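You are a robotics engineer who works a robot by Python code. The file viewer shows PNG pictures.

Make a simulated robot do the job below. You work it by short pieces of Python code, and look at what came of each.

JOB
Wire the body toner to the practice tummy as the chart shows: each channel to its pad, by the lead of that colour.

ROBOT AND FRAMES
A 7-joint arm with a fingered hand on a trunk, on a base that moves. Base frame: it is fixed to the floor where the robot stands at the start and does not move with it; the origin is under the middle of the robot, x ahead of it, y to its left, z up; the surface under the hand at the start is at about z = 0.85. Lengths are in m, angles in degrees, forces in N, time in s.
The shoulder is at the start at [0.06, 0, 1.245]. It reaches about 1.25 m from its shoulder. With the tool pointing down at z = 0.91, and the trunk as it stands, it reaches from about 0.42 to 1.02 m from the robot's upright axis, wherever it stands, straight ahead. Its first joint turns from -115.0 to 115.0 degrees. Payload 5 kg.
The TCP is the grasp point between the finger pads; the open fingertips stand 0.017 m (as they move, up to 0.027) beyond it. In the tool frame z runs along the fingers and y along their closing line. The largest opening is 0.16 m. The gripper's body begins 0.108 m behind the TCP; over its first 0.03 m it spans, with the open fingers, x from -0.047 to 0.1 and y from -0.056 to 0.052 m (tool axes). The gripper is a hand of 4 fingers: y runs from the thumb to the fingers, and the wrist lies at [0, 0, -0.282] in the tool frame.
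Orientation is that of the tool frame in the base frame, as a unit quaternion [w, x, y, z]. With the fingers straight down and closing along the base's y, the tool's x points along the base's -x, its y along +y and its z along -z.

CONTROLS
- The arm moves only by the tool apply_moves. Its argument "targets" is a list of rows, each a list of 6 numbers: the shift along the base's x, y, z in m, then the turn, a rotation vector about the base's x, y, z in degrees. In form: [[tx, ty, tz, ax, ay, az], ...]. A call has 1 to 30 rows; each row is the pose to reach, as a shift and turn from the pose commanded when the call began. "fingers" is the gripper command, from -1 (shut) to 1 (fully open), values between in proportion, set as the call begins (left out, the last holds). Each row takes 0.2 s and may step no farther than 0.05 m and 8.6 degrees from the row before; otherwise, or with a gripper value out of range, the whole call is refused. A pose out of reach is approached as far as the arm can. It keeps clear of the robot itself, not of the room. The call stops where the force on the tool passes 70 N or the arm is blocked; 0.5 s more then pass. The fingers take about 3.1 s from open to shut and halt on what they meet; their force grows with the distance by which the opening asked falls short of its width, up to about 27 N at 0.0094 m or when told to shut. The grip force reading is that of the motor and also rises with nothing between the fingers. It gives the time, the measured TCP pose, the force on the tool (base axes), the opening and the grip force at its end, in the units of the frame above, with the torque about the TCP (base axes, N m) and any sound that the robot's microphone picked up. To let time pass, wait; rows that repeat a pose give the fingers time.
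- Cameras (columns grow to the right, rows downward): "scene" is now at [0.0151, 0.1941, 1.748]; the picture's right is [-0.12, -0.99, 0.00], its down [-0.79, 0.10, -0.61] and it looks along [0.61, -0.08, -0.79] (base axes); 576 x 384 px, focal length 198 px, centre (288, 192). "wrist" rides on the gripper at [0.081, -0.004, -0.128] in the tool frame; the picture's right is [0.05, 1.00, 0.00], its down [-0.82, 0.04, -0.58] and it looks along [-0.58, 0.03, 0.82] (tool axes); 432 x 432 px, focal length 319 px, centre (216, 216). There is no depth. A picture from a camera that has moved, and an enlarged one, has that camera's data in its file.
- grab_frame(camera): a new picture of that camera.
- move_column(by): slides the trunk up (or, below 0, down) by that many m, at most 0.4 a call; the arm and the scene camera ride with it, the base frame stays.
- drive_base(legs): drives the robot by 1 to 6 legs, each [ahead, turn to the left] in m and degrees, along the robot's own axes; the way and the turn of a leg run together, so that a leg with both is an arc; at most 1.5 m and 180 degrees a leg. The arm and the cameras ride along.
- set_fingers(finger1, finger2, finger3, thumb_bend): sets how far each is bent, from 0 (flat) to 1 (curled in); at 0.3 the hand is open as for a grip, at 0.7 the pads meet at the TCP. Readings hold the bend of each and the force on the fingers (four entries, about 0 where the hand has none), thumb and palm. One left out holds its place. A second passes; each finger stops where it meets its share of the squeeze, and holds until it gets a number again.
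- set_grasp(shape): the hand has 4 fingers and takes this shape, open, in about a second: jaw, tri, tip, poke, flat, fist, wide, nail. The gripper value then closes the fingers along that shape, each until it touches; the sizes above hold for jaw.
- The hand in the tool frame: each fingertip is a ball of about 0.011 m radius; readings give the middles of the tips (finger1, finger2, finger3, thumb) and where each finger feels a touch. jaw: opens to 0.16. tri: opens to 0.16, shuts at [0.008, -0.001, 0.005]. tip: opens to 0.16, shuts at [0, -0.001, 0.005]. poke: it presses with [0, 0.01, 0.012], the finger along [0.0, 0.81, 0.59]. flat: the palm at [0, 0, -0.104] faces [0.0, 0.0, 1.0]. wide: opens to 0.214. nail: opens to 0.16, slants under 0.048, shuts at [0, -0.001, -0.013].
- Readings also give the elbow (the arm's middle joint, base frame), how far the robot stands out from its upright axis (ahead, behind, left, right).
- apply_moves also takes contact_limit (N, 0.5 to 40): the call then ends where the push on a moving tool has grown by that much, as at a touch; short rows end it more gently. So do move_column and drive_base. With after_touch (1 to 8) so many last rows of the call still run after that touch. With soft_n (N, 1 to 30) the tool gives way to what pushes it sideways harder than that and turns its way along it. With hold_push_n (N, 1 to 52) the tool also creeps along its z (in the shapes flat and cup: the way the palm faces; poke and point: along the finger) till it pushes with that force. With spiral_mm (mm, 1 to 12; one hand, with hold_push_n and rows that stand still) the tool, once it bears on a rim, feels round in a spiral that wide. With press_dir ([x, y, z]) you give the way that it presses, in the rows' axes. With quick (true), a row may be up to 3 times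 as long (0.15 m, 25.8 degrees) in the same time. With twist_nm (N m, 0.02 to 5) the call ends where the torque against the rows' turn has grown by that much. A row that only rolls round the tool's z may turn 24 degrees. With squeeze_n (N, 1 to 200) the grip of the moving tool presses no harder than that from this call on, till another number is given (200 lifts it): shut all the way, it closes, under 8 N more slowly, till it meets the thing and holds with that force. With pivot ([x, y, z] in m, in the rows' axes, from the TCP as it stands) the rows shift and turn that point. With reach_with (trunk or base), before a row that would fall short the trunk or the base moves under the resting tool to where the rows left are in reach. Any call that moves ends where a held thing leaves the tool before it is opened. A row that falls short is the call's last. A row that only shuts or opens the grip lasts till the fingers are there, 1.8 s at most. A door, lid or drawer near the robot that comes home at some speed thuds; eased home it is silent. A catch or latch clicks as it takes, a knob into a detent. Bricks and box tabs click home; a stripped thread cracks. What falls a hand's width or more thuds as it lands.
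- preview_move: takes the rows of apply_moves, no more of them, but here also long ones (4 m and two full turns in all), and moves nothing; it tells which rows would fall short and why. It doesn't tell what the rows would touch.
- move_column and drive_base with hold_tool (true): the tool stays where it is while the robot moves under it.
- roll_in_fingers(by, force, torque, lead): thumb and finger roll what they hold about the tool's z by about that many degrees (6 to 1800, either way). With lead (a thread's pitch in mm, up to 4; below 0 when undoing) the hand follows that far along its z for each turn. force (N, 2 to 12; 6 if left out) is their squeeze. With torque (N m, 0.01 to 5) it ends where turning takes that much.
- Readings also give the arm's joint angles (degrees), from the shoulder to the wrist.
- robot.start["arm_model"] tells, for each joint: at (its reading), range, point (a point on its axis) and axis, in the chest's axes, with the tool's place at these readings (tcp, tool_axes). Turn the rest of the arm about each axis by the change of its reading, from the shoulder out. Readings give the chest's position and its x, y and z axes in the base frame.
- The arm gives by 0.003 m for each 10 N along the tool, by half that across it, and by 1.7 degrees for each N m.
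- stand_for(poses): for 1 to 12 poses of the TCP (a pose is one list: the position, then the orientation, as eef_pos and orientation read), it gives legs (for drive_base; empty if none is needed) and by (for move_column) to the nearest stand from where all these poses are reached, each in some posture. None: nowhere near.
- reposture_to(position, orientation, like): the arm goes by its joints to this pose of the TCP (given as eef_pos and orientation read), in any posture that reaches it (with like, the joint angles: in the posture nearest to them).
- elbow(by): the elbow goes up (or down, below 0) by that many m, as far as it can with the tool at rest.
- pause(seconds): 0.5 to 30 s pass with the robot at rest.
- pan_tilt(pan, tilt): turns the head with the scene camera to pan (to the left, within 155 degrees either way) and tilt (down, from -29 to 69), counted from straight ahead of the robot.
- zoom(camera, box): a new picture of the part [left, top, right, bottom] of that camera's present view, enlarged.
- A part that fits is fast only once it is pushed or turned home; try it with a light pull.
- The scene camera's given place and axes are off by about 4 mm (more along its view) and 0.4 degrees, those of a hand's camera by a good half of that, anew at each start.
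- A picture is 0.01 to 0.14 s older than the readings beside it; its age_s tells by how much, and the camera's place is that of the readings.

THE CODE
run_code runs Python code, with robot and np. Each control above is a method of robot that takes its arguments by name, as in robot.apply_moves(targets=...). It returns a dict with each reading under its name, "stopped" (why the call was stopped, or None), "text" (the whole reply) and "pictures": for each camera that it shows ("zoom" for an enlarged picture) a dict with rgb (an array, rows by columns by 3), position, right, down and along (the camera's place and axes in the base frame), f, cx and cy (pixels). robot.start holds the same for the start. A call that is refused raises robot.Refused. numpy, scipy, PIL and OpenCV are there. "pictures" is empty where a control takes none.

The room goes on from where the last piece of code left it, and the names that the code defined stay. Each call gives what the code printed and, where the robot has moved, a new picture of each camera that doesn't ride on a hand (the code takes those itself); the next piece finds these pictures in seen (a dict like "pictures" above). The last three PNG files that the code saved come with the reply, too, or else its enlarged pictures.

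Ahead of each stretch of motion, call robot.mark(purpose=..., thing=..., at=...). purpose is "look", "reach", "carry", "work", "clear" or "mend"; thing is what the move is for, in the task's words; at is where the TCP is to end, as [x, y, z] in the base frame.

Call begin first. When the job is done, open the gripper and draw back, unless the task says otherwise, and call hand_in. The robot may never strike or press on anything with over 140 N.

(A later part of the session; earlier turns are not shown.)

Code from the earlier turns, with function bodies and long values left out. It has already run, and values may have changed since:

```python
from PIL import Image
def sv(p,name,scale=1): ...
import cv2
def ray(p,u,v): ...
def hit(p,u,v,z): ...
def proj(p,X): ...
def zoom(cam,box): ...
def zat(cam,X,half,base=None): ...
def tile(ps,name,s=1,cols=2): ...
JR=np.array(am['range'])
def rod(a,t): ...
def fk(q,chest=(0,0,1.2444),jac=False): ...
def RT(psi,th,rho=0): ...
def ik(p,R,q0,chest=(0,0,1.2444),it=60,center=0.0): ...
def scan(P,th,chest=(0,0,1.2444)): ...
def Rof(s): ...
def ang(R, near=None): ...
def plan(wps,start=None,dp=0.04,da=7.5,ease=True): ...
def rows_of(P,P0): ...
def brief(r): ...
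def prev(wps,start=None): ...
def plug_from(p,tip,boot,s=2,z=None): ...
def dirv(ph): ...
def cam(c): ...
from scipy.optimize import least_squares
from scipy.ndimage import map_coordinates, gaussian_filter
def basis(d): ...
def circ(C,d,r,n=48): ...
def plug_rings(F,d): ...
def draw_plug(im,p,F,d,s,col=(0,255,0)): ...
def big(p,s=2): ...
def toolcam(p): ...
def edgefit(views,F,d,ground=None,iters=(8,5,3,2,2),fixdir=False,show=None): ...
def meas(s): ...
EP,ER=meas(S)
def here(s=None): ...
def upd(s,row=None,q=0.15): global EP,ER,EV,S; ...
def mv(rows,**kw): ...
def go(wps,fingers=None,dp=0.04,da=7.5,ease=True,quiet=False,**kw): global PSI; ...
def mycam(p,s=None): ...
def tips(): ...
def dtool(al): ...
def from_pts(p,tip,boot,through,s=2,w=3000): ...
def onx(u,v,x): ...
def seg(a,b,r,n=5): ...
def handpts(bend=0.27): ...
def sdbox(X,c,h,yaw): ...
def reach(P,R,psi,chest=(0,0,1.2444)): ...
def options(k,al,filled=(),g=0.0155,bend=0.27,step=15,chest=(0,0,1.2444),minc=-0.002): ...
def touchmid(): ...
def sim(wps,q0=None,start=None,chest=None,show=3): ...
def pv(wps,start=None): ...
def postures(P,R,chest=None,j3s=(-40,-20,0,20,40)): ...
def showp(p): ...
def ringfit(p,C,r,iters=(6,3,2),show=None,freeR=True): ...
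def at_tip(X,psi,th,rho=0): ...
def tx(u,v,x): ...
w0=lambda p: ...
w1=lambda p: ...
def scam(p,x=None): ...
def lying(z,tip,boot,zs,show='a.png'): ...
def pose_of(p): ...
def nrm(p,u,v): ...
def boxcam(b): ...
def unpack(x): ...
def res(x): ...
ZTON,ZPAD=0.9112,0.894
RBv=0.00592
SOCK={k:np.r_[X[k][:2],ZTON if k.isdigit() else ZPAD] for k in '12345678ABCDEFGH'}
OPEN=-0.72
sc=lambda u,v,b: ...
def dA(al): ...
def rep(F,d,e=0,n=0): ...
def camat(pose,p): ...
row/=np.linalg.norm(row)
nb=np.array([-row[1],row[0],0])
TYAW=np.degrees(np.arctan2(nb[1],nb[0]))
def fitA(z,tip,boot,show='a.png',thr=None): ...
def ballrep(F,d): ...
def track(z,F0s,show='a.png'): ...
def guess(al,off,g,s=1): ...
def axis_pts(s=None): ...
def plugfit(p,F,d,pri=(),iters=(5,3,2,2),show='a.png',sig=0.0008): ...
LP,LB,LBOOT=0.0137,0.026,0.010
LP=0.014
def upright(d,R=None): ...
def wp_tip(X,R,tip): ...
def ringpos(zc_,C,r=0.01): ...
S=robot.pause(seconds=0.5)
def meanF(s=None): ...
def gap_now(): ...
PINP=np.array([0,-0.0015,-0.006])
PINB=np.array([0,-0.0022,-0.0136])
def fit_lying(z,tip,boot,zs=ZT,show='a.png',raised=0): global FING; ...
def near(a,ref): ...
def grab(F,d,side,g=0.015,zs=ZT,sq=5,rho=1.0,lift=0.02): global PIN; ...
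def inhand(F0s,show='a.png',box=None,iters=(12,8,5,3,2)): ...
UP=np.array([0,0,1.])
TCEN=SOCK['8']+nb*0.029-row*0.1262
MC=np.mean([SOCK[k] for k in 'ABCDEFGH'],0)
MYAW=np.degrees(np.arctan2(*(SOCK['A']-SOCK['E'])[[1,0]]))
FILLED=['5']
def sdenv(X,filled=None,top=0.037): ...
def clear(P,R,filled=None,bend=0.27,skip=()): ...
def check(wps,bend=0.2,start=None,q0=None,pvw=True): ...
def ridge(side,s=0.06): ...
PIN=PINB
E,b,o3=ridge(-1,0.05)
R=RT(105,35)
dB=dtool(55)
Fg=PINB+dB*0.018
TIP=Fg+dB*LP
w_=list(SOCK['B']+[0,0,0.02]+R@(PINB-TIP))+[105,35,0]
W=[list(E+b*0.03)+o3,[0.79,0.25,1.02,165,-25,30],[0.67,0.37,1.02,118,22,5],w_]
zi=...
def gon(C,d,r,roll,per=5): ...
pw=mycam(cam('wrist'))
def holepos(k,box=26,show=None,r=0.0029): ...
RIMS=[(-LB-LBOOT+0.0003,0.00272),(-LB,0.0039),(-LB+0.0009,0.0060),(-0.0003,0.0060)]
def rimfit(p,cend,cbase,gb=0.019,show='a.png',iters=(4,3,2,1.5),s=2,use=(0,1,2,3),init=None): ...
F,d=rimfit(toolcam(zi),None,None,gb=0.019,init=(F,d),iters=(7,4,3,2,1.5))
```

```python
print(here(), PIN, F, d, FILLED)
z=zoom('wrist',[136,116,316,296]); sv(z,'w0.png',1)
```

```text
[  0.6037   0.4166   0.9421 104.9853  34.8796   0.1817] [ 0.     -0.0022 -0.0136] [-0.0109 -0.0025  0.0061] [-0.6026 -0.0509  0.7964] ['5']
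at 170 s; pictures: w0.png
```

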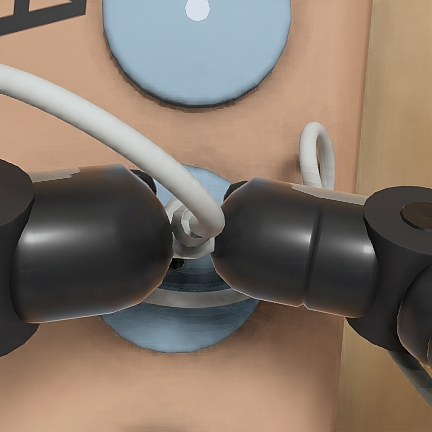

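```python
zc_=mycam(z); print('hole seen',hit(zc_,176,262,ZPAD), SOCK['B']+[-0.0016,-0.0012,0])
hole=SOCK['B']+[-0.0016,-0.0012,0]
R=upright(d); tip=F+d*LP
w=wp_tip(hole+[0,0,0.003],R,tip); print(np.round(w,4))
robot.mark(purpose='work',thing='white plug into pad B',at=[float(v) for v in (hole-R@F)])
go([w],dp=0.005,da=3)
print('tip',EP+ER@tip)
mv([[0,0,-0.0015*k] for k in range(1,11)],contact_limit=3); brief(S)
print('face',EP+ER@F,'above pad %.1f mm'%(((EP+ER@F)[2]-ZPAD)*1000))
z=zoom('wrist',[136,116,316,296]); sv(z,'w0.png',1)
```

```text
hole seen [0.6041 0.4114 0.894 ] [0.6038 0.4121 0.894 ]
[  0.6038   0.4087   0.9333 104.9248  37.115    2.9189]
t=170.9 pinch [0.6045 0.4086 0.9335] ang [104.8  37.2   2.8] F [0.1, -0.5, -0.2] open 0.0052 grip 9.3 q [ -41   40  -23  109 -107  -54  132] stopped: None
   > touch: [-, [0.0006, 0.0051, -0.0113], -, [0.0016, -0.007, -0.0116]]
tip [0.6044 0.412  0.8973]
t=172.7 pinch [0.6039 0.4099 0.9277] ang [104.8  37.3   2.5] F [-0.7, -0.3, 0.7] open 0.0048 grip 15.3 q [ -41   41  -23  109 -107  -54  131] stopped: stopped in row 6: the force on the tool changed by as much as was asked; the commanded pose now lies on the row's line, as far along as the tool got
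   > touch: [-, [0.0014, 0.0052, -0.0108], -, [-0.0006, -0.0065, -0.0097]]
   > stopped in row 6: the force on the tool changed by as much as was asked; the commanded pose now lies on the row's line, as far along as the tool got
face [0.6037 0.4133 0.9054] above pad 11.4 mm
at 173 s; pictures: scene, w0.png
```

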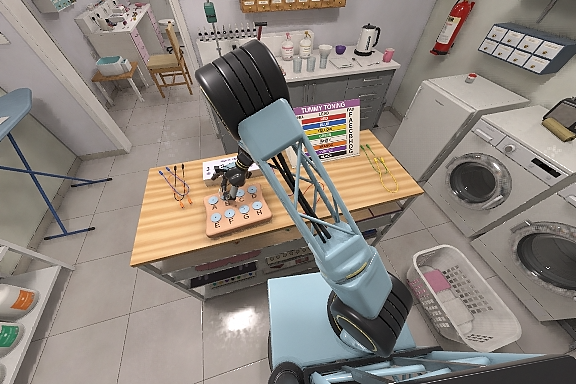

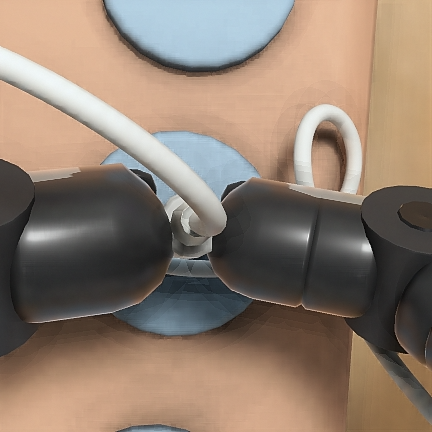

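```python
zz=zoom('wrist',[176,166,256,246]); F2,d2=rimfit(toolcam(zz),None,None,gb=0.020,init=(F,d))
print('tip world',EP+ER@(F2+d2*LP),'face',EP+ER@F2)
z=zoom('wrist',[180,190,250,260]); sv(z,'w0.png',2)
zs=zat('scene',SOCK['B'],20); sv(zs,'s0.png',1.5)
print(S['finger forces'],S['wrist_force'])
```

```text
score 37 radii [0.0027 0.0039 0.006  0.006 ]
face [-0.0113 -0.0026  0.0069] alpha 52.8 skew -2.9 tip [-0.0198 -0.0033  0.0181] err 0.00 n 0 axis z at x=0: -0.0080
   ball line: 23.3 mm behind the face, off axis 3.4 mm
   world dir [-0.0073 -0.0008 -1.    ]
tip world [0.6035 0.4134 0.8905] face [0.6036 0.4134 0.9045]
[0.0, 13.1, 0.0, 0.0, 14.0, 0.1] [-0.7, -0.3, 0.7]
at 173 s; pictures: a.png, w0.png, s0.png
```

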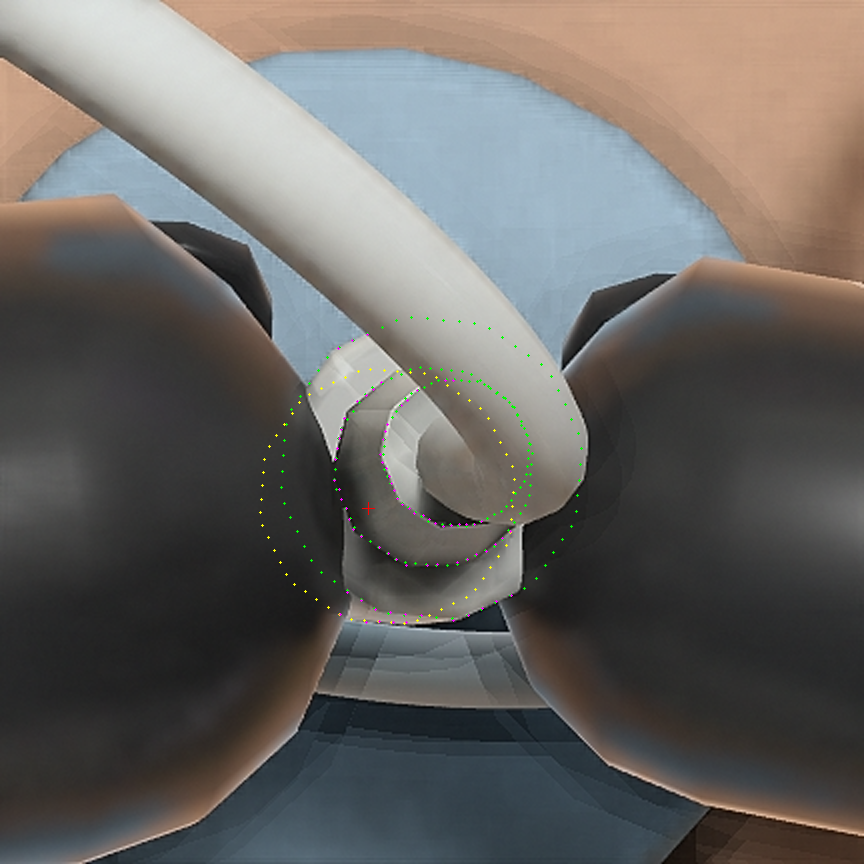

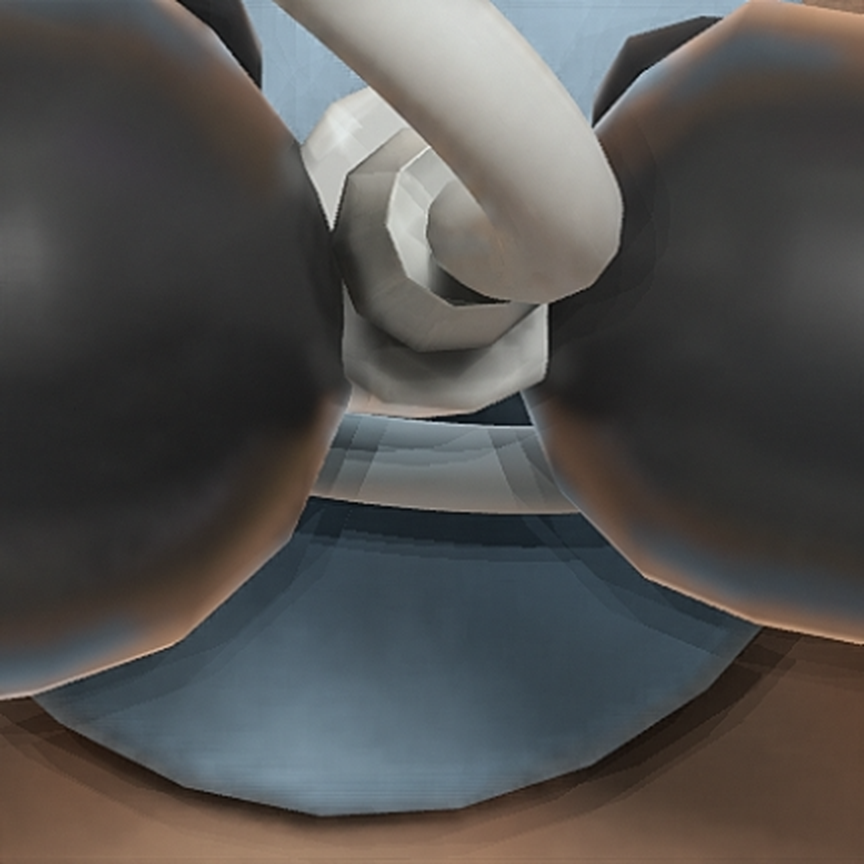

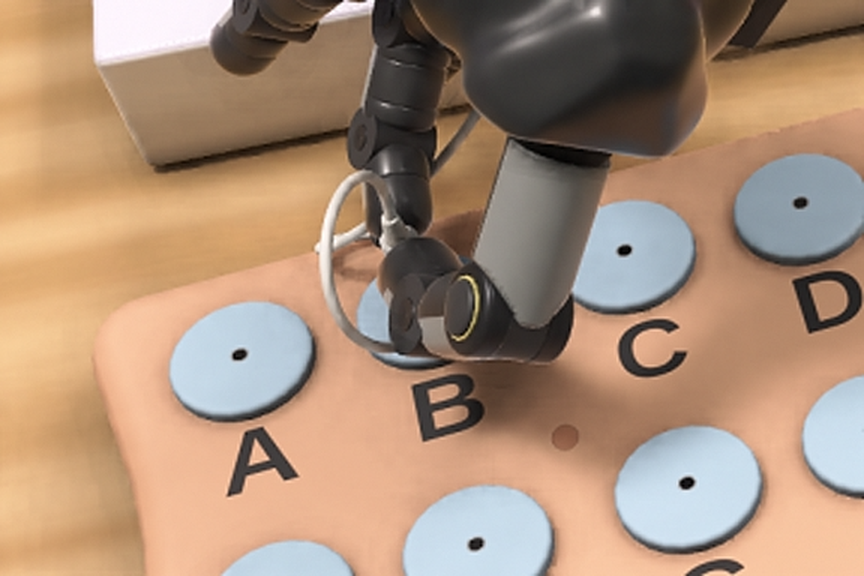

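```python
F,d=F2,d2
mv([[0,-0.00015*min(k,4),-0.0015*k] for k in range(1,9)],contact_limit=4); brief(S)
print('face',EP+ER@F,'above pad %.1f mm'%(((EP+ER@F)[2]-ZPAD)*1000),S['finger forces'])
zz=zoom('wrist',[176,166,256,246]); F2,d2=rimfit(toolcam(zz),None,None,gb=0.022,init=(F,d))
print('face',EP+ER@F2)
```

```text
t=174.0 pinch [0.6049 0.4092 0.9261] ang [104.7  37.3   2.7] F [-0.4, -0.2, -2.4] open 0.005 grip 15.2 q [ -41   41  -23  109 -106  -54  131] stopped: stopped in row 4: the force on the tool changed by as much as was asked; the commanded pose now lies on the row's line, as far along as the tool got
   > touch: [-, [0.001, 0.0049, -0.011], -, [0.0012, -0.0075, -0.0111]]
   > stopped in row 4: the force on the tool changed by as much as was asked; the commanded pose now lies on the row's line, as far along as the tool got
face [0.6047 0.4127 0.9029] above pad 8.9 mm [0.0, 13.1, 0.1, 0.0, 13.1, 0.0]
score 32 radii [0.0027 0.0039 0.006  0.006 ]
face [-0.0103 -0.0026  0.0061] alpha 53.4 skew -2.8 tip [-0.0186 -0.0033  0.0173] err 0.00 n 0 axis z at x=0: -0.0078
   ball line: 22.1 mm behind the face, off axis 3.5 mm
   world dir [-0.0065  0.012  -0.9999]
face [0.6045 0.4129 0.9042]
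at 174 s; pictures: scene, a.png
```

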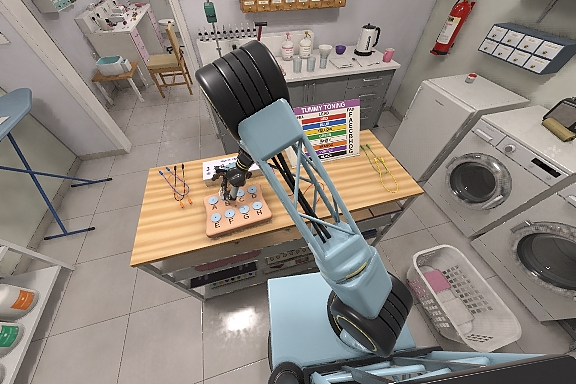

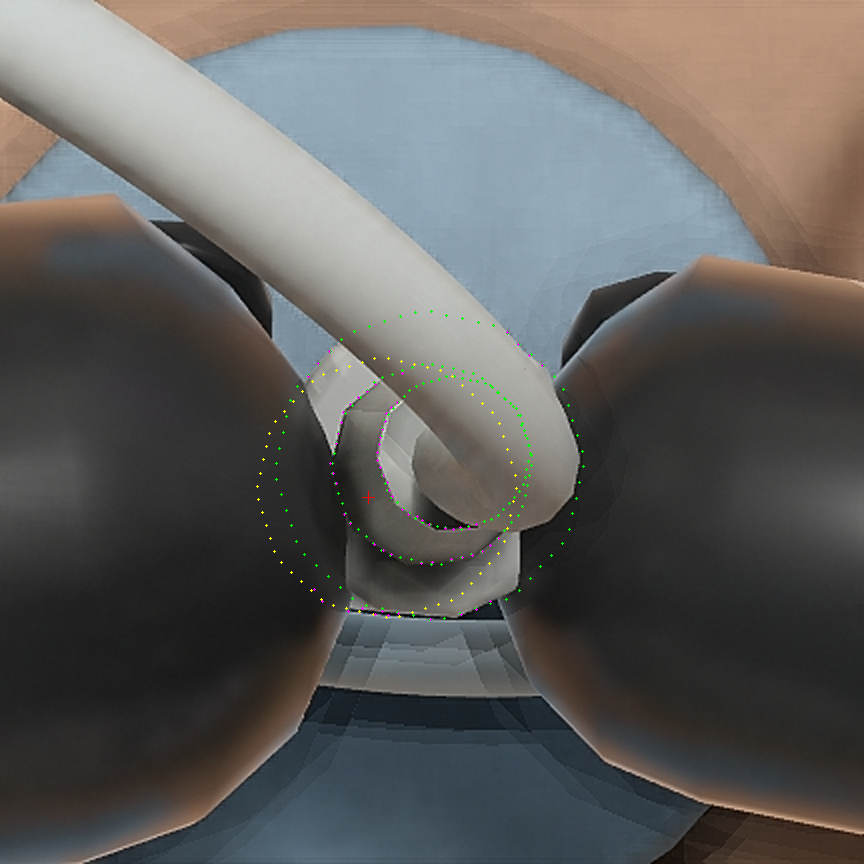

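```python
z0=here()[2]
mv([[0,0,-0.002*k] for k in range(1,15)],contact_limit=13,fingers=-1,squeeze_n=25); brief(S)
print('moved %.1f'%((z0-here()[2])*1000),'face',EP+ER@F2,'above pad %.1f mm'%(((EP+ER@F2)[2]-ZPAD)*1000),S['finger forces'])
zz=zoom('wrist',[176,166,256,246]); F3,d3=rimfit(toolcam(zz),None,None,gb=0.022,init=(F2,d2))
print('face',EP+ER@F3)
```

```text
t=176.1 pinch [0.6045 0.4087 0.9173] ang [104.8  37.3   2.6] F [-1.8, -1.2, 2.4] open 0.0041 grip 25.1 q [ -41   42  -22  109 -106  -54  130] stopped: stopped in row 8: the force on the tool changed by as much as was asked; the commanded pose now lies on the row's line, as far along as the tool got
   > touch: [-, [0.0007, 0.0046, -0.0094], -, [-0.0004, -0.0065, -0.0092]]
   > heard: snap
   > stopped in row 8: the force on the tool changed by as much as was asked; the commanded pose now lies on the row's line, as far along as the tool got
moved 8.8 face [0.604  0.4125 0.8954] above pad 1.4 mm [0.0, 22.2, 0.0, 0.1, 24.5, 0.0]
score 38 radii [0.0027 0.0039 0.006  0.006 ]
face [-0.0111 -0.0025  0.0071] alpha 53.1 skew -2.4 tip [-0.0195 -0.0031  0.0183] err 0.00 n 0 axis z at x=0: -0.0076
   ball line: 23.3 mm behind the face, off axis 3.6 mm
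   world dir [ 0.0004  0.0064 -1.    ]
face [0.6042 0.4126 0.8941]
at 176 s; pictures: scene, a.png
```

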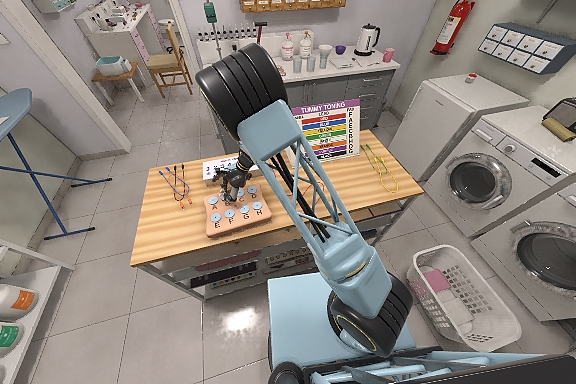

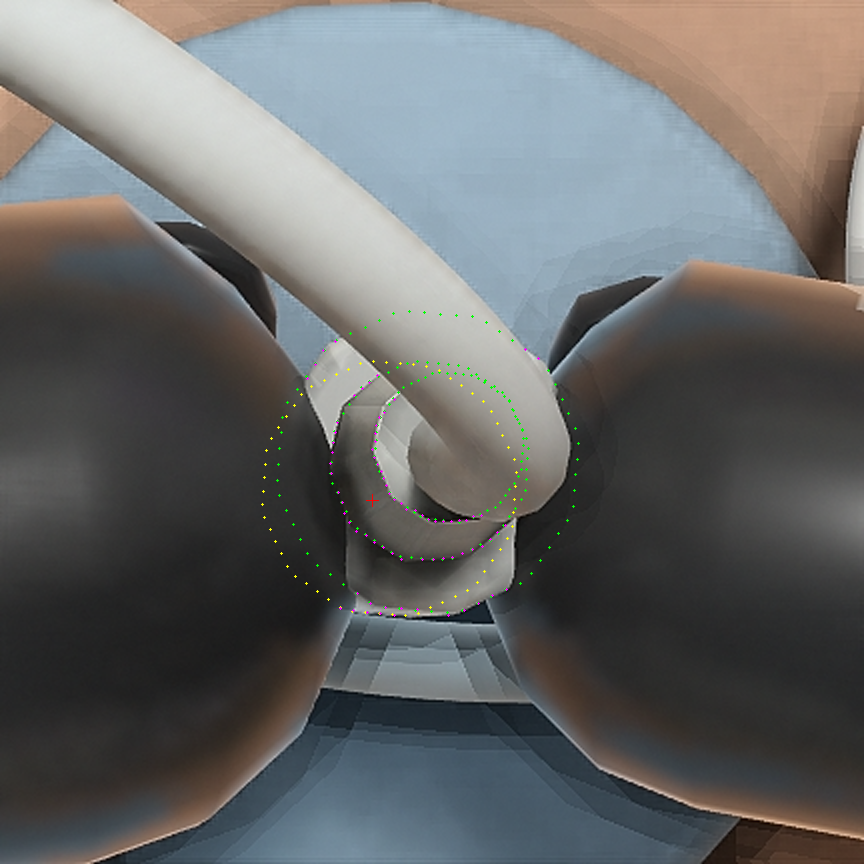

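```python
z0=here()[2]
mv([[0,0,-0.002],[0,0,-0.004],[0,0,-0.006],[0,0,-0.006],[0,0,-0.006]]); print(meanF(),'moved %.1f'%((z0-meas(S)[0][2]-(ER@PIN)[2])*1000),S['finger forces'],S.get('touch'))
upd(S); brief(S)
zz=zoom('wrist',[176,166,256,246]); F3,d3=rimfit(toolcam(zz),None,None,gb=0.022,init=(F3,d3))
print('face',EP+ER@F3)
```

```text
[-4.68 -0.28 16.08] moved 0.7 [0.0, 24.4, 0.0, 0.1, 29.4, 0.0] [None, [-0.0003, 0.0051, -0.0097], None, [-0.0012, -0.0068, -0.0072]]
t=177.3 pinch [0.6045 0.4084 0.9166] ang [104.7  37.3   2.6] F [-4.6, -0.5, 14.8] open 0.005 grip 24.7 q [ -40   42  -22  109 -106  -54  130] stopped: None
   > mean force: [-4.68, -0.28, 16.08]
   > touch: [-, [-0.0003, 0.0051, -0.0097], -, [-0.0012, -0.0068, -0.0072]]
score 37 radii [0.0027 0.0039 0.006  0.006 ]
face [-0.0109 -0.0024  0.0067] alpha 53.0 skew -2.3 tip [-0.0193 -0.0029  0.0178] err 0.00 n 0 axis z at x=0: -0.0078
   ball line: 22.8 mm behind the face, off axis 3.5 mm
   world dir [ 0.003   0.0068 -1.    ]
face [0.6044 0.4121 0.8939]
at 177 s; pictures: scene, a.png
```

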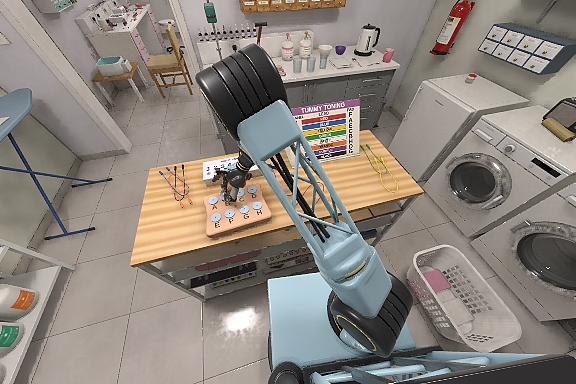

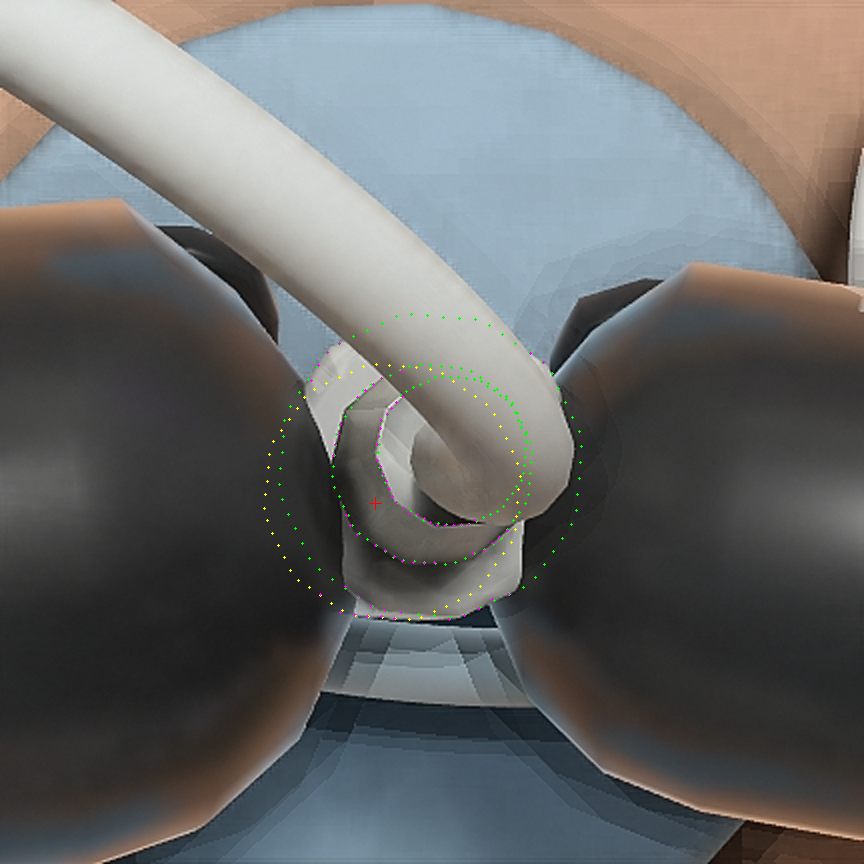

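```python
zb=S['eef_pos'][2]
mv([[0,0,0.003],[0,0,0.006],[0,0,0.008],[0,0,0.0085],[0,0,0.0085],[0,0,0.0085]]); print(meanF(),'rose %.1f'%((S['eef_pos'][2]-zb)*1000),S['finger forces'],S.get('touch'))
upd(S); brief(S)
zz2=zoom('wrist',[176,166,256,246]); tile([zz,zz2],'a.png')
```

```text
[-2.8  -1.16 -3.14] rose 1.0 [0.0, 20.5, 0.1, 0.0, 23.8, 0.0] [None, [0.0013, 0.005, -0.0101], None, [0.0004, -0.0067, -0.0093]]
t=178.6 pinch [0.6052 0.4083 0.9174] ang [104.7  37.2   2.5] F [-2.5, -1.5, -3.7] open 0.0034 grip 25.1 q [ -41   42  -22  109 -106  -54  130] stopped: None
   > mean force: [-2.8, -1.16, -3.14]
   > touch: [-, [0.0013, 0.005, -0.0101], -, [0.0004, -0.0067, -0.0093]]
at 179 s; pictures: scene, a.png
```

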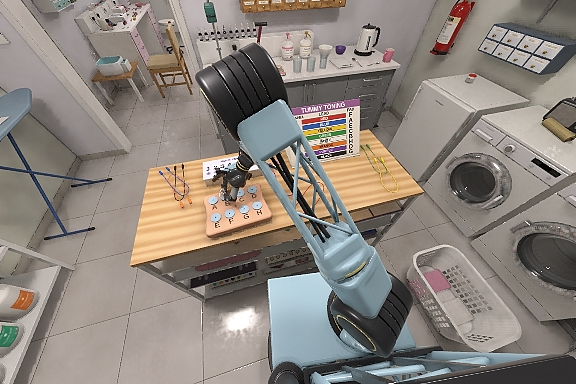

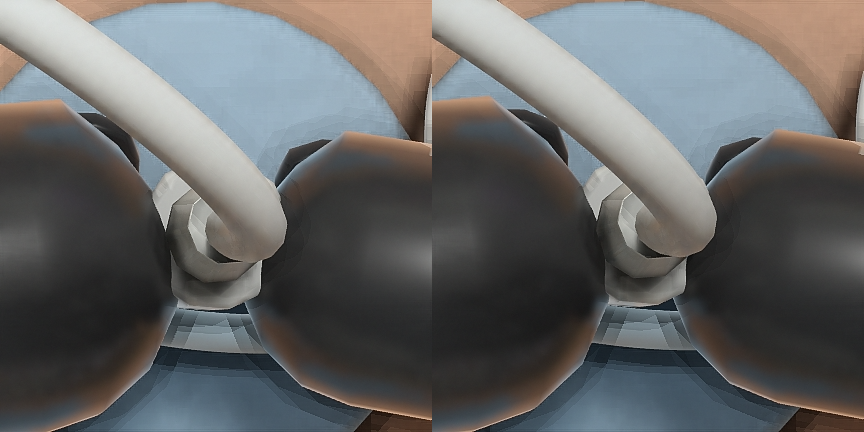

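```python
mv([[0,0,-0.003],[0,0,-0.0075],[0,0,-0.0075],[0,0,-0.003],[0,0,-0.002]]); print(S['wrist_force'],S['eef_pos']); upd(S)
h=here(); back=-ER[:,2]
robot.mark(purpose='clear',thing='white plug in pad B',at=[float(v) for v in EP+back*0.06+[0,0,0.02]])
mv([[0,0,0]],fingers=OPEN); print(S['opening'],S['wrist_force'])
FILLED.append('B')
W=[list(h[:3]+back*0.025)+list(h[3:]),list(h[:3]+back*0.06+[0,0,0.015])+[h[3]+5,h[4]-6,h[5]]]
go(W,dp=0.02)
zs=zat('scene',SOCK['B'],20); sv(zs,'s0.png',1.5)
zr=zat('scene',np.array([0.55,0.06,0.85]),40); sv(zr,'s1.png',1.5)
sv(cam('wrist'),'w0.png',1.5)
```

```text
[-3.5, -0.9, 0.9] [0.6053, 0.4167, 0.9064]
0.0231 [-13.4, -1.2, -0.6]
t=183.2 pinch [0.6168 0.3714 0.9806] ang [109.6  31.1   3.8] F [0.2, -0.2, 1.0] open 0.0226 grip 0.0 q [ -43   36  -28  107 -118  -56  136] stopped: None
at 183 s; pictures: scene, s0.png, s1.png, w0.png
```

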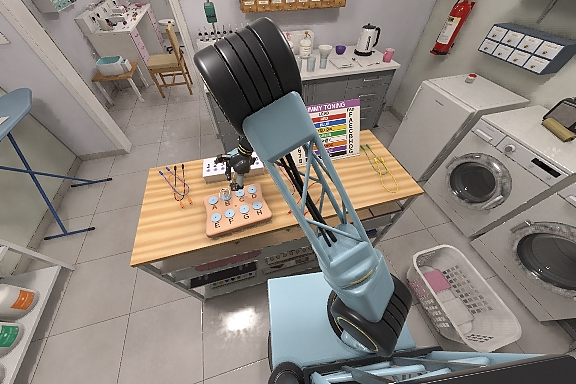

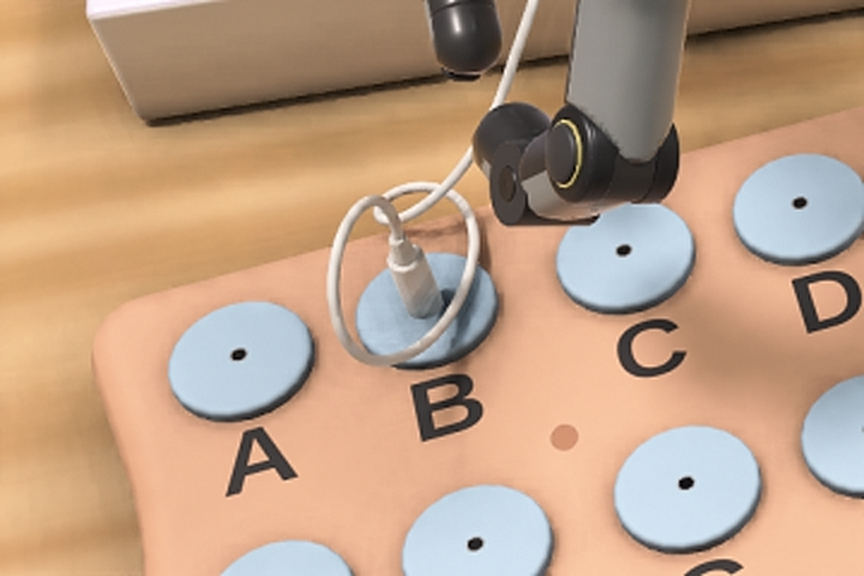

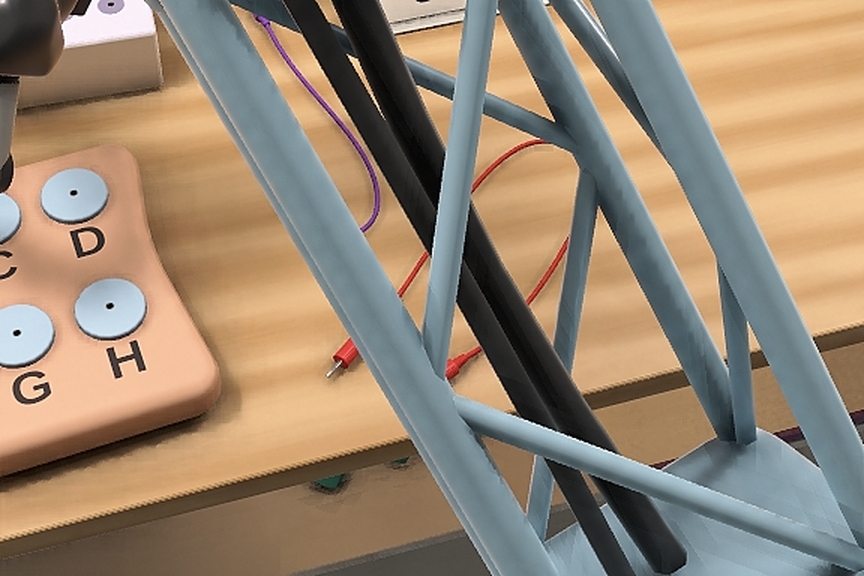

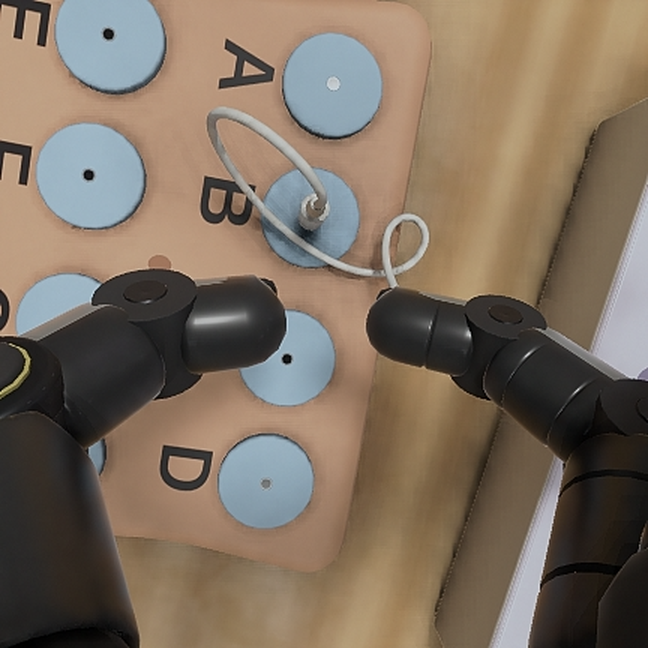

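```python
print(S['bend'],S['fingertips'])
zt=scam(zat('scene',np.array([0.79,0.40,0.9]),24)); 
im=big(zt)
for k in '12345678':
    u=proj(zt,SOCK[k])*2; cv2.drawMarker(im,(int(u[0]),int(u[1])),(0,255,0),0,10)
for s_,o in ((-0.035,SOCK['1']-row*0.029),(0.094,SOCK['1']-row*0.029),(-0.035,SOCK['8']+row*0.029),(0.094,SOCK['8']+row*0.029)):
    u=proj(zt,o+nb*s_)*2; cv2.drawMarker(im,(int(u[0]),int(u[1])),(255,0,0),0,10)
Image.fromarray(im).save('s0.png')
print(TCEN,MC,MYAW,row,nb)
```

```text
[0.02, 0.7, 0.02, 0.55] [[0.0302, 0.1245, -0.015], [-0.0002, 0.0221, -0.0122], [-0.0294, 0.1233, -0.015], [0.0004, -0.0243, -0.0142]]
[0.7981 0.3843 0.9112] [0.5643 0.3702 0.894 ] 12.486078503217767 [ 0.1428 -0.9898  0.    ] [0.9898 0.1428 0.    ]
at 183 s; pictures: s0.png
```

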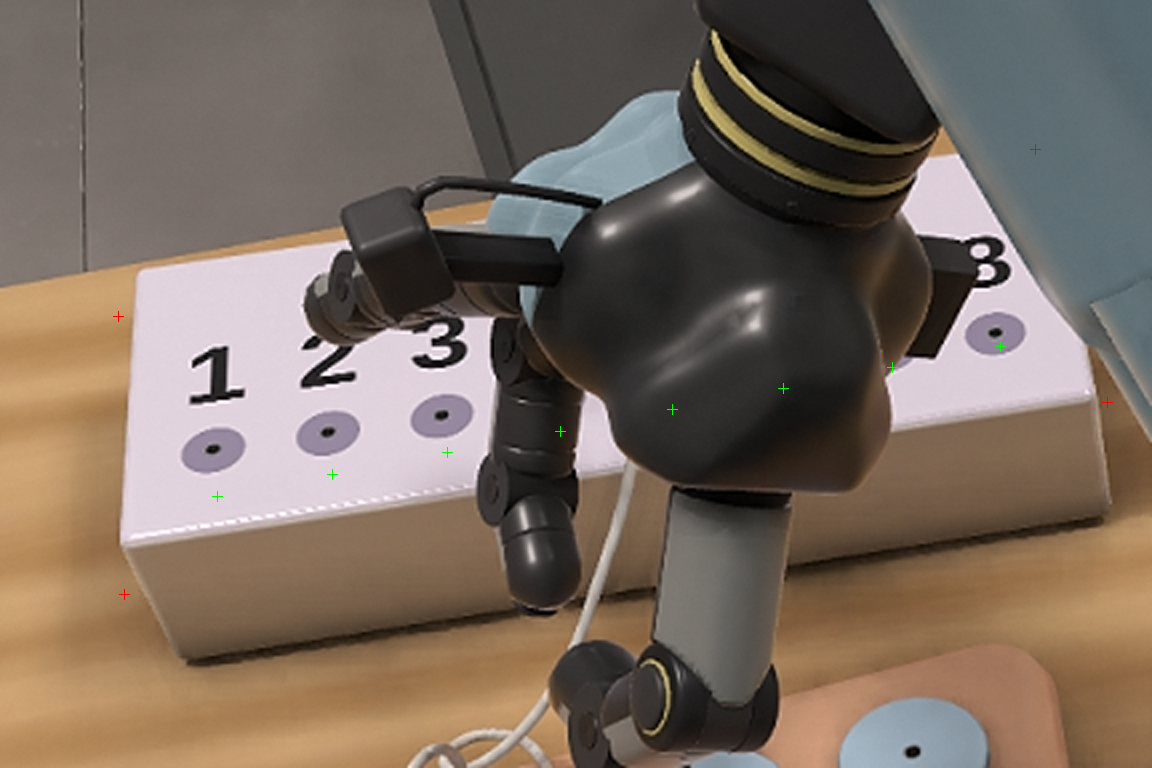

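```python
SOCK0={k:v.copy() for k,v in SOCK.items()}
def settoner(obs):
    global row,nb,TYAW,TCEN
    ks=list(obs);A=np.array([SOCK[k][:2] for k in ks]);B=np.array([obs[k][:2] for k in ks])
    a=A-A.mean(0);b=B-B.mean(0);th=np.arctan2((a[:,0]*b[:,1]-a[:,1]*b[:,0]).sum(),(a*b).sum());Rr=rod(UP,th)
    f=lambda X:Rr@(X-np.r_[A.mean(0),0])+np.r_[B.mean(0),0]
    for k in '12345678': SOCK[k]=f(SOCK[k])
    TCEN=f(TCEN);row=Rr@row;nb=Rr@nb;TYAW+=np.degrees(th)
    print('turn %.2f'%np.degrees(th),'res',[np.round((SOCK[k]-obs[k])[:2]*1000,1) for k in ks],'TYAW %.2f'%TYAW,'centre',TCEN)
obs={k:hit(zt,u/2,v/2,ZTON) for k,(u,v) in {'1':(213,449.5),'2':(328,432),'3':(441.5,415),'8':(995,333)}.items()}
settoner(obs)
for k in '12345678': print(k,SOCK[k],np.round((SOCK[k]-SOCK0[k])[:2]*1000,1))
zp=scam(zat('scene',np.array([0.56,0.37,0.894]),24)); im=big(zp)
for k in 'ABCDEFGH':
    u=proj(zp,SOCK[k])*2; cv2.drawMarker(im,(int(u[0]),int(u[1])),(0,255,0),0,10)
Image.fromarray(im).save('s0.png')
zr=scam(zr)
print('red1 tip',hit(zr,329/1.5,376/1.5,0.856),'face',hit(zr,340/1.5,362/1.5,0.856),'red2 boot',hit(zr,468/1.5,356/1.5,0.856),hit(zr,450/1.5,368/1.5,0.856))
```

```text
turn -3.39 res [array([ 0.1, -0.1]), array([-0.1, -0. ]), array([-0.1, -0. ]), array([0. , 0.2])] TYAW 4.82 centre [0.8126 0.3853 0.9112]
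1 [0.7731 0.5087 0.9112] [21.7  3.6]
2 [0.7761 0.4728 0.9112] [19.6  3.3]
3 [0.7792 0.4368 0.9112] [17.5  3.1]
4 [0.7822 0.4009 0.9112] [15.4  2.8]
5 [0.7852 0.3649 0.9112] [13.3  2.6]
6 [0.7883 0.329  0.9112] [11.1  2.3]
7 [0.7913 0.293  0.9112] [9.  2.1]
8 [0.7943 0.2571 0.9112] [6.9 1.9]
red1 tip [0.4897 0.1334 0.856 ] face [0.4993 0.1249 0.856 ] red2 boot [0.4931 0.0414 0.856 ] [0.4856 0.0547 0.856 ]
at 183 s; pictures: s0.png
```

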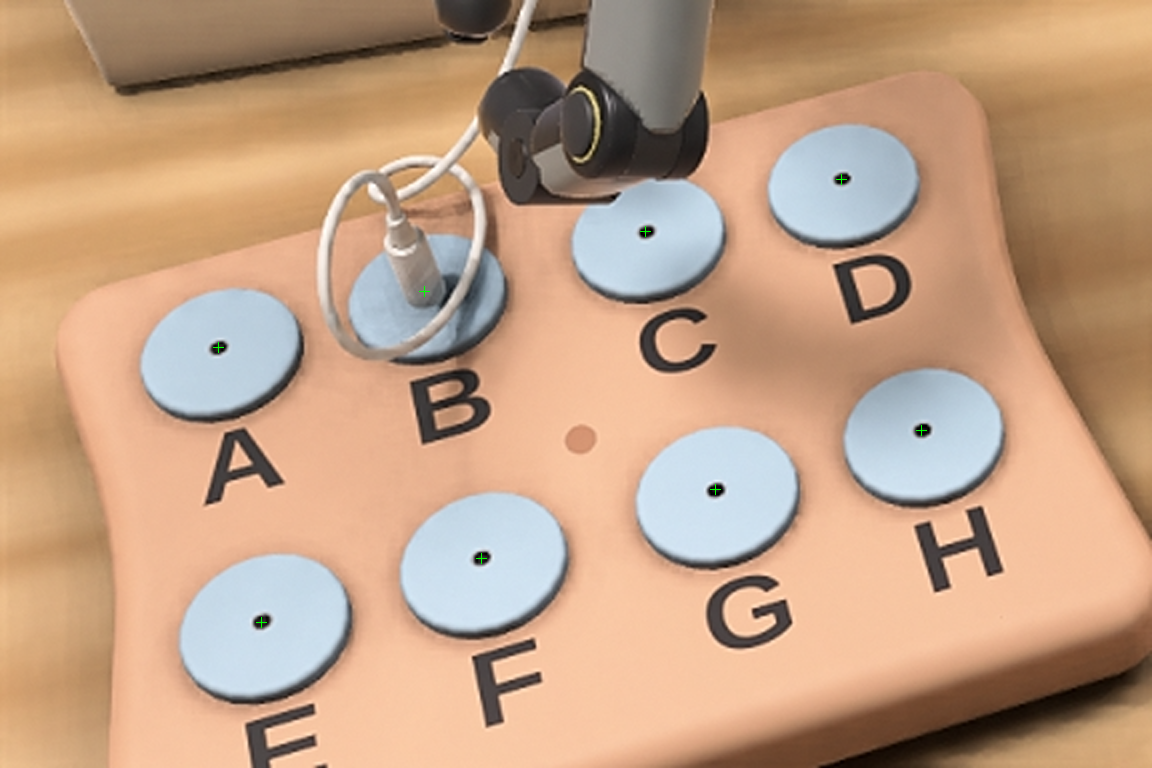

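```python
PIN=PINP
print(here())
W=[[0.585,0.27,1.0,170,12,2],[0.50,0.11,0.95,265,0,1],[0.480,0.064,0.895,299,0,1]]
print(check(W,bend=0.02)); sim(W)
```

```text
[  0.6166   0.3755   0.9742 109.5616  31.1346   3.8135]
clear min (0.0488, 'f3/plug5') at row 1 of 26 end (0.0527, 'th/table') | q end [ -24   23  -17  138 -164  -22  -36] max dq 9.0 ik err 0.0000 elbow [0.28 0.08 1.59]
[  0.48    0.064   0.895 299.      0.      1.   ] 26 rows: every row is in reach
True
1 [  0.61   0.36   0.98 116.6   28.38   3.55] [ -44   36  -29  105 -124  -59  134] 0.0000 elbow [0.31 0.21 1.52]
4 [  0.6    0.33   0.99 137.8   20.65   2.8 ] [ -45   35  -30  103 -138  -62  125] 0.0000 elbow [0.3  0.21 1.53]
7 [  0.59   0.29   1.   159.32  14.32   2.21] [ -47   33  -31  104 -149  -61  111] 0.0000 elbow [0.28 0.2  1.54]
10 [  0.58   0.25   1.   181.2    9.91   1.82] [ -46   29  -29  109 -158  -56   94] 0.0000 elbow [0.27 0.19 1.56]
13 [  0.56   0.21   0.99 203.14   6.01   1.49] [ -47   26  -30  116 -162  -49   73] 0.0000 elbow [0.24 0.17 1.58]
16 [  0.54   0.17   0.98 225.15   2.75   1.22] [ -47   22  -31  123 -164  -42   50] 0.0000 elbow [0.23 0.15 1.59]
19 [  0.51   0.14   0.96 247.26   0.6    1.05] [ -42   20  -28  129 -164  -35   24] 0.0000 elbow [0.23 0.12 1.6 ]
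22 [  0.5    0.1    0.95 269.43   0.     1.  ] [ -36   19  -25  134 -164  -31   -2] 0.0000 elbow [0.23 0.1  1.6 ]
25 [  0.48   0.07   0.91 291.61   0.     1.  ] [ -27   22  -19  137 -164  -25  -27] 0.0000 elbow [0.26 0.09 1.59]
26 [  0.48   0.06   0.9  299.     0.     1.  ] [ -24   23  -17  138 -164  -22  -36] 0.0000 elbow [0.28 0.08 1.59]
at 183 s; pictures: scene
```

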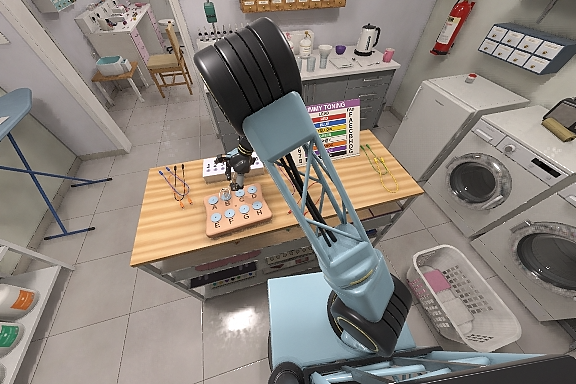

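```python
print(JR.T)
robot.mark(purpose='reach',thing='red lead plug',at=[0.480,0.064,0.86])
go(W)
z=mycam(zoom('wrist',[136,96,296,256])); sv(z,'w0.png',2); sv(cam('wrist'),'w1.png',1.5); print(S['bend'])
```

```text
[[-112.  -18. -147.    2. -164. -115. -172.]
 [ 112.  155.  147.  147.  164.  115.  172.]]
t=189.8 pinch [0.4805 0.0639 0.8958] ang [299.2  -0.1   1. ] F [-0.4, -0.7, -0.3] open 0.0226 grip 0.0 q [ -40   26  -35  138 -145  -26  -54] stopped: None
[0.02, 0.7, 0.02, 0.55]
at 190 s; pictures: scene, w0.png, w1.png
```

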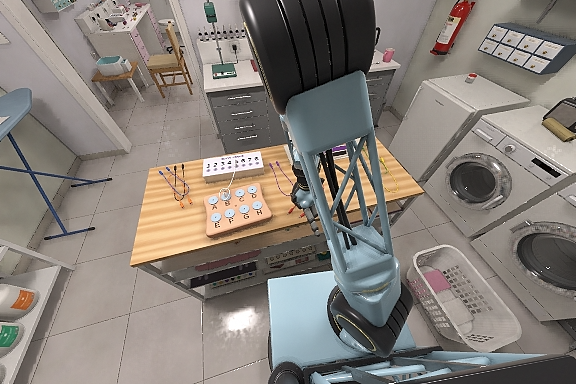

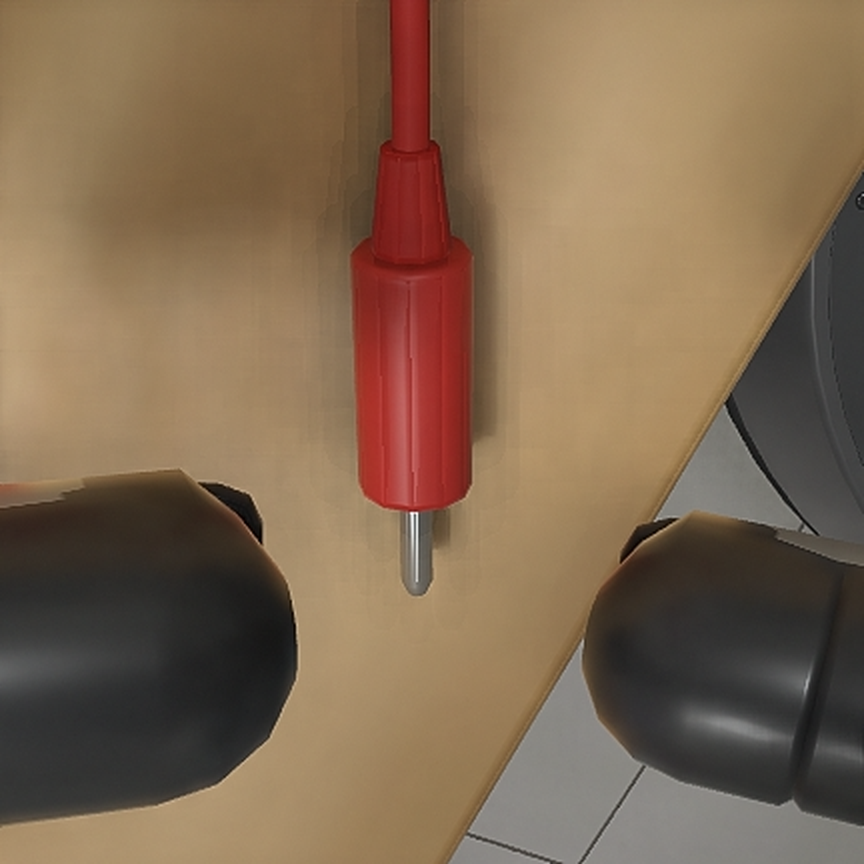

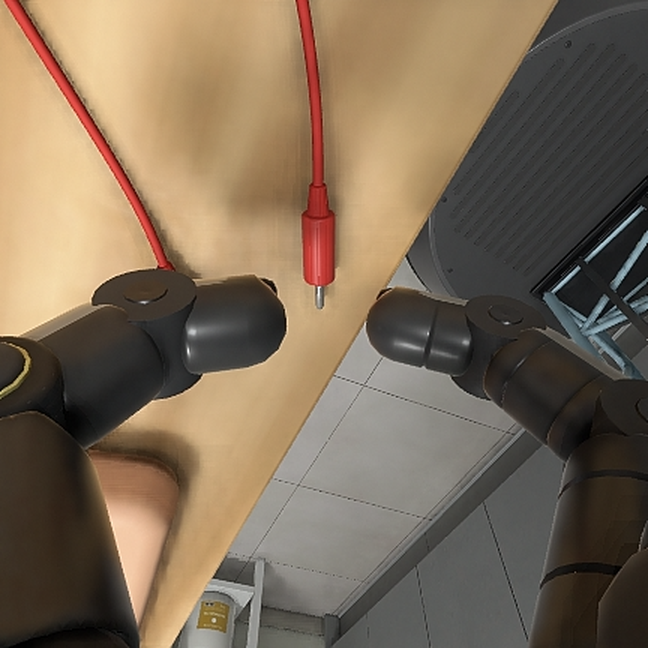

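```python
F,d,ph=fit_lying(z,(417,595),(410,150))
zs=scam(zat('scene',np.array([0.8,0.38,0.92]),24)); sv(zs,'s0.png',1.5)
```

```text
picked [0.4748 0.0744 0.856 ] 122.7 L 0.0498 fit [0.4755 0.0733 0.8578] 122.8 slope -1.4 e 0.18 n 221
at 190 s; pictures: a.png, s0.png
```

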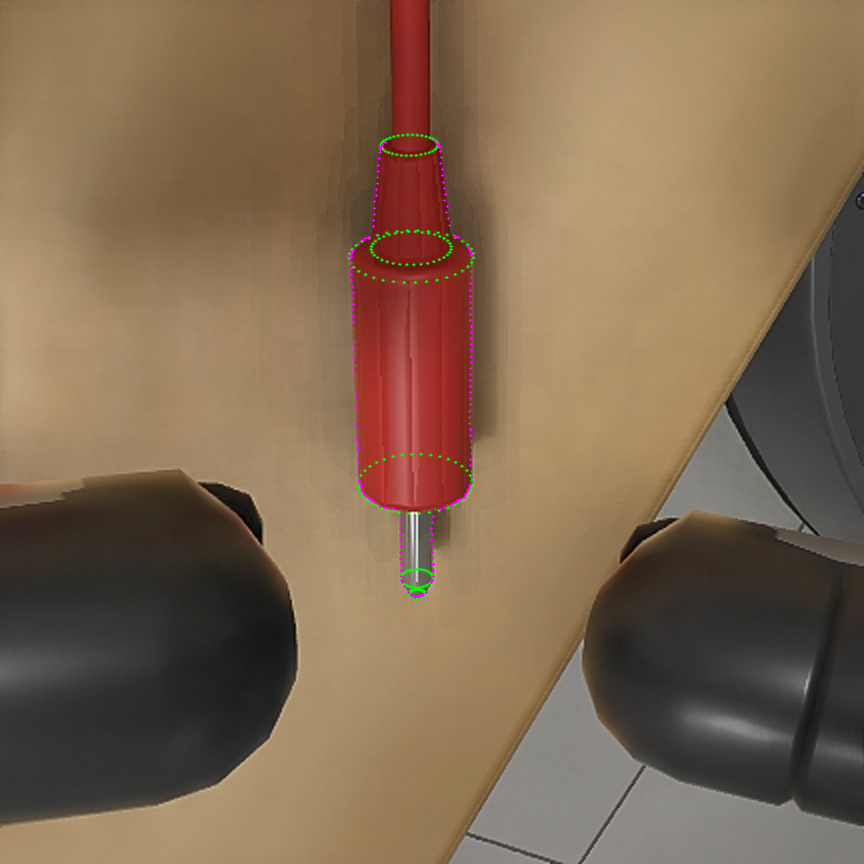

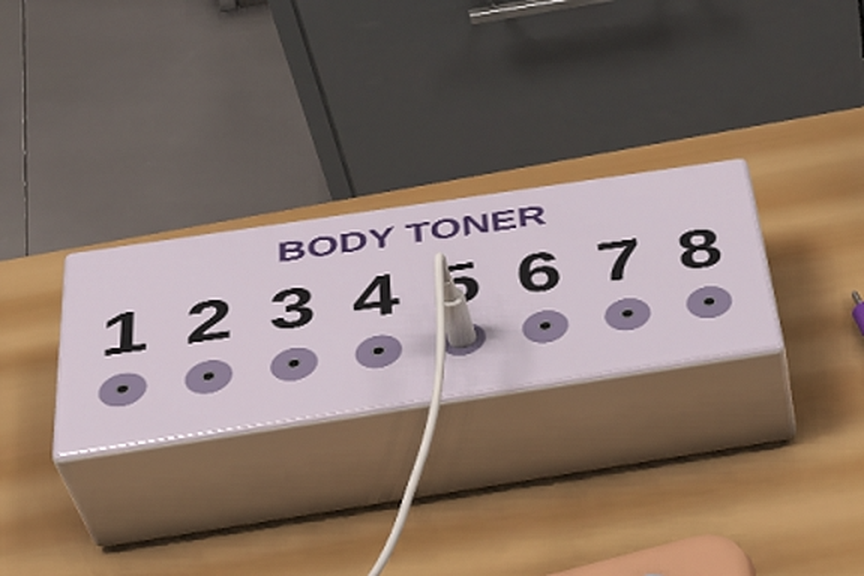

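```python
obs={k:hit(zs,u/1.5,v/1.5,ZTON) for k,(u,v) in {'1':(122,389),'2':(208,376.5),'3':(293.5,364),'4':(378.5,351),'6':(545,326),'7':(627,313.5),'8':(708.5,301)}.items()}
print([np.round((obs[k]-SOCK[k])[:2]*1000,1) for k in obs])
G=F-d*0.015
robot.mark(purpose='reach',thing='red lead plug',at=[float(G[0]),float(G[1]),0.85])
grab(F,d,-1); print(S['bend'])
robot.mark(purpose='carry',thing='red lead plug',at=[float(G[0]),float(G[1]),0.875])
mv([[0,0,0.006],[0,0,0.014],[0,0,0.024]]); brief(S); print(S['bend'],S['finger forces'])
F,d=inhand([guess(0,0.006,0.015,-1)])
```

```text
[array([0.1, 0.2]), array([-0. ,  0.2]), array([-0.2,  0. ]), array([ 0.1, -0.2]), array([ 0.2, -0.1]), array([ 0.4, -0.1]), array([ 0.6, -0.1])]
down [0.4841 0.061  0.855 ] [0.1, 0.1, 0.1, 0.0, 0.9, 0.0] [None, None, None, [0.001, -0.0231, -0.0008]] True
shut 0.0057 [0.1, 3.6, 0.0, 0.0, 4.6, 0.0] [None, [0.0001, 0.0039, -0.0101], None, [0.0012, -0.0086, -0.0087]]
[0.11, 0.74, 0.14, 0.59]
t=196.1 pinch [0.483  0.0605 0.8788] ang [302.8  -0.1   1. ] F [0.7, -0.4, -1.1] open 0.0046 grip 5.3 q [ -36   28  -32  137 -144  -24  -59] stopped: None
   > touch: [-, [0.0, 0.0022, -0.0087], -, [0.0001, -0.007, -0.0097]]
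[0.21, 0.74, 0.22, 0.59] [0.0, 3.7, 0.0, 0.0, 3.8, 0.1]
face [-0.0155 -0.0023 -0.0078] alpha 0.3 skew 0.7 tip [-0.0295 -0.0021 -0.0077] err 0.19 n 155 axis z at x=0: -0.0078
   ball line: 15.5 mm behind the face, off axis 5.8 mm
at 196 s; pictures: scene, a.png
```

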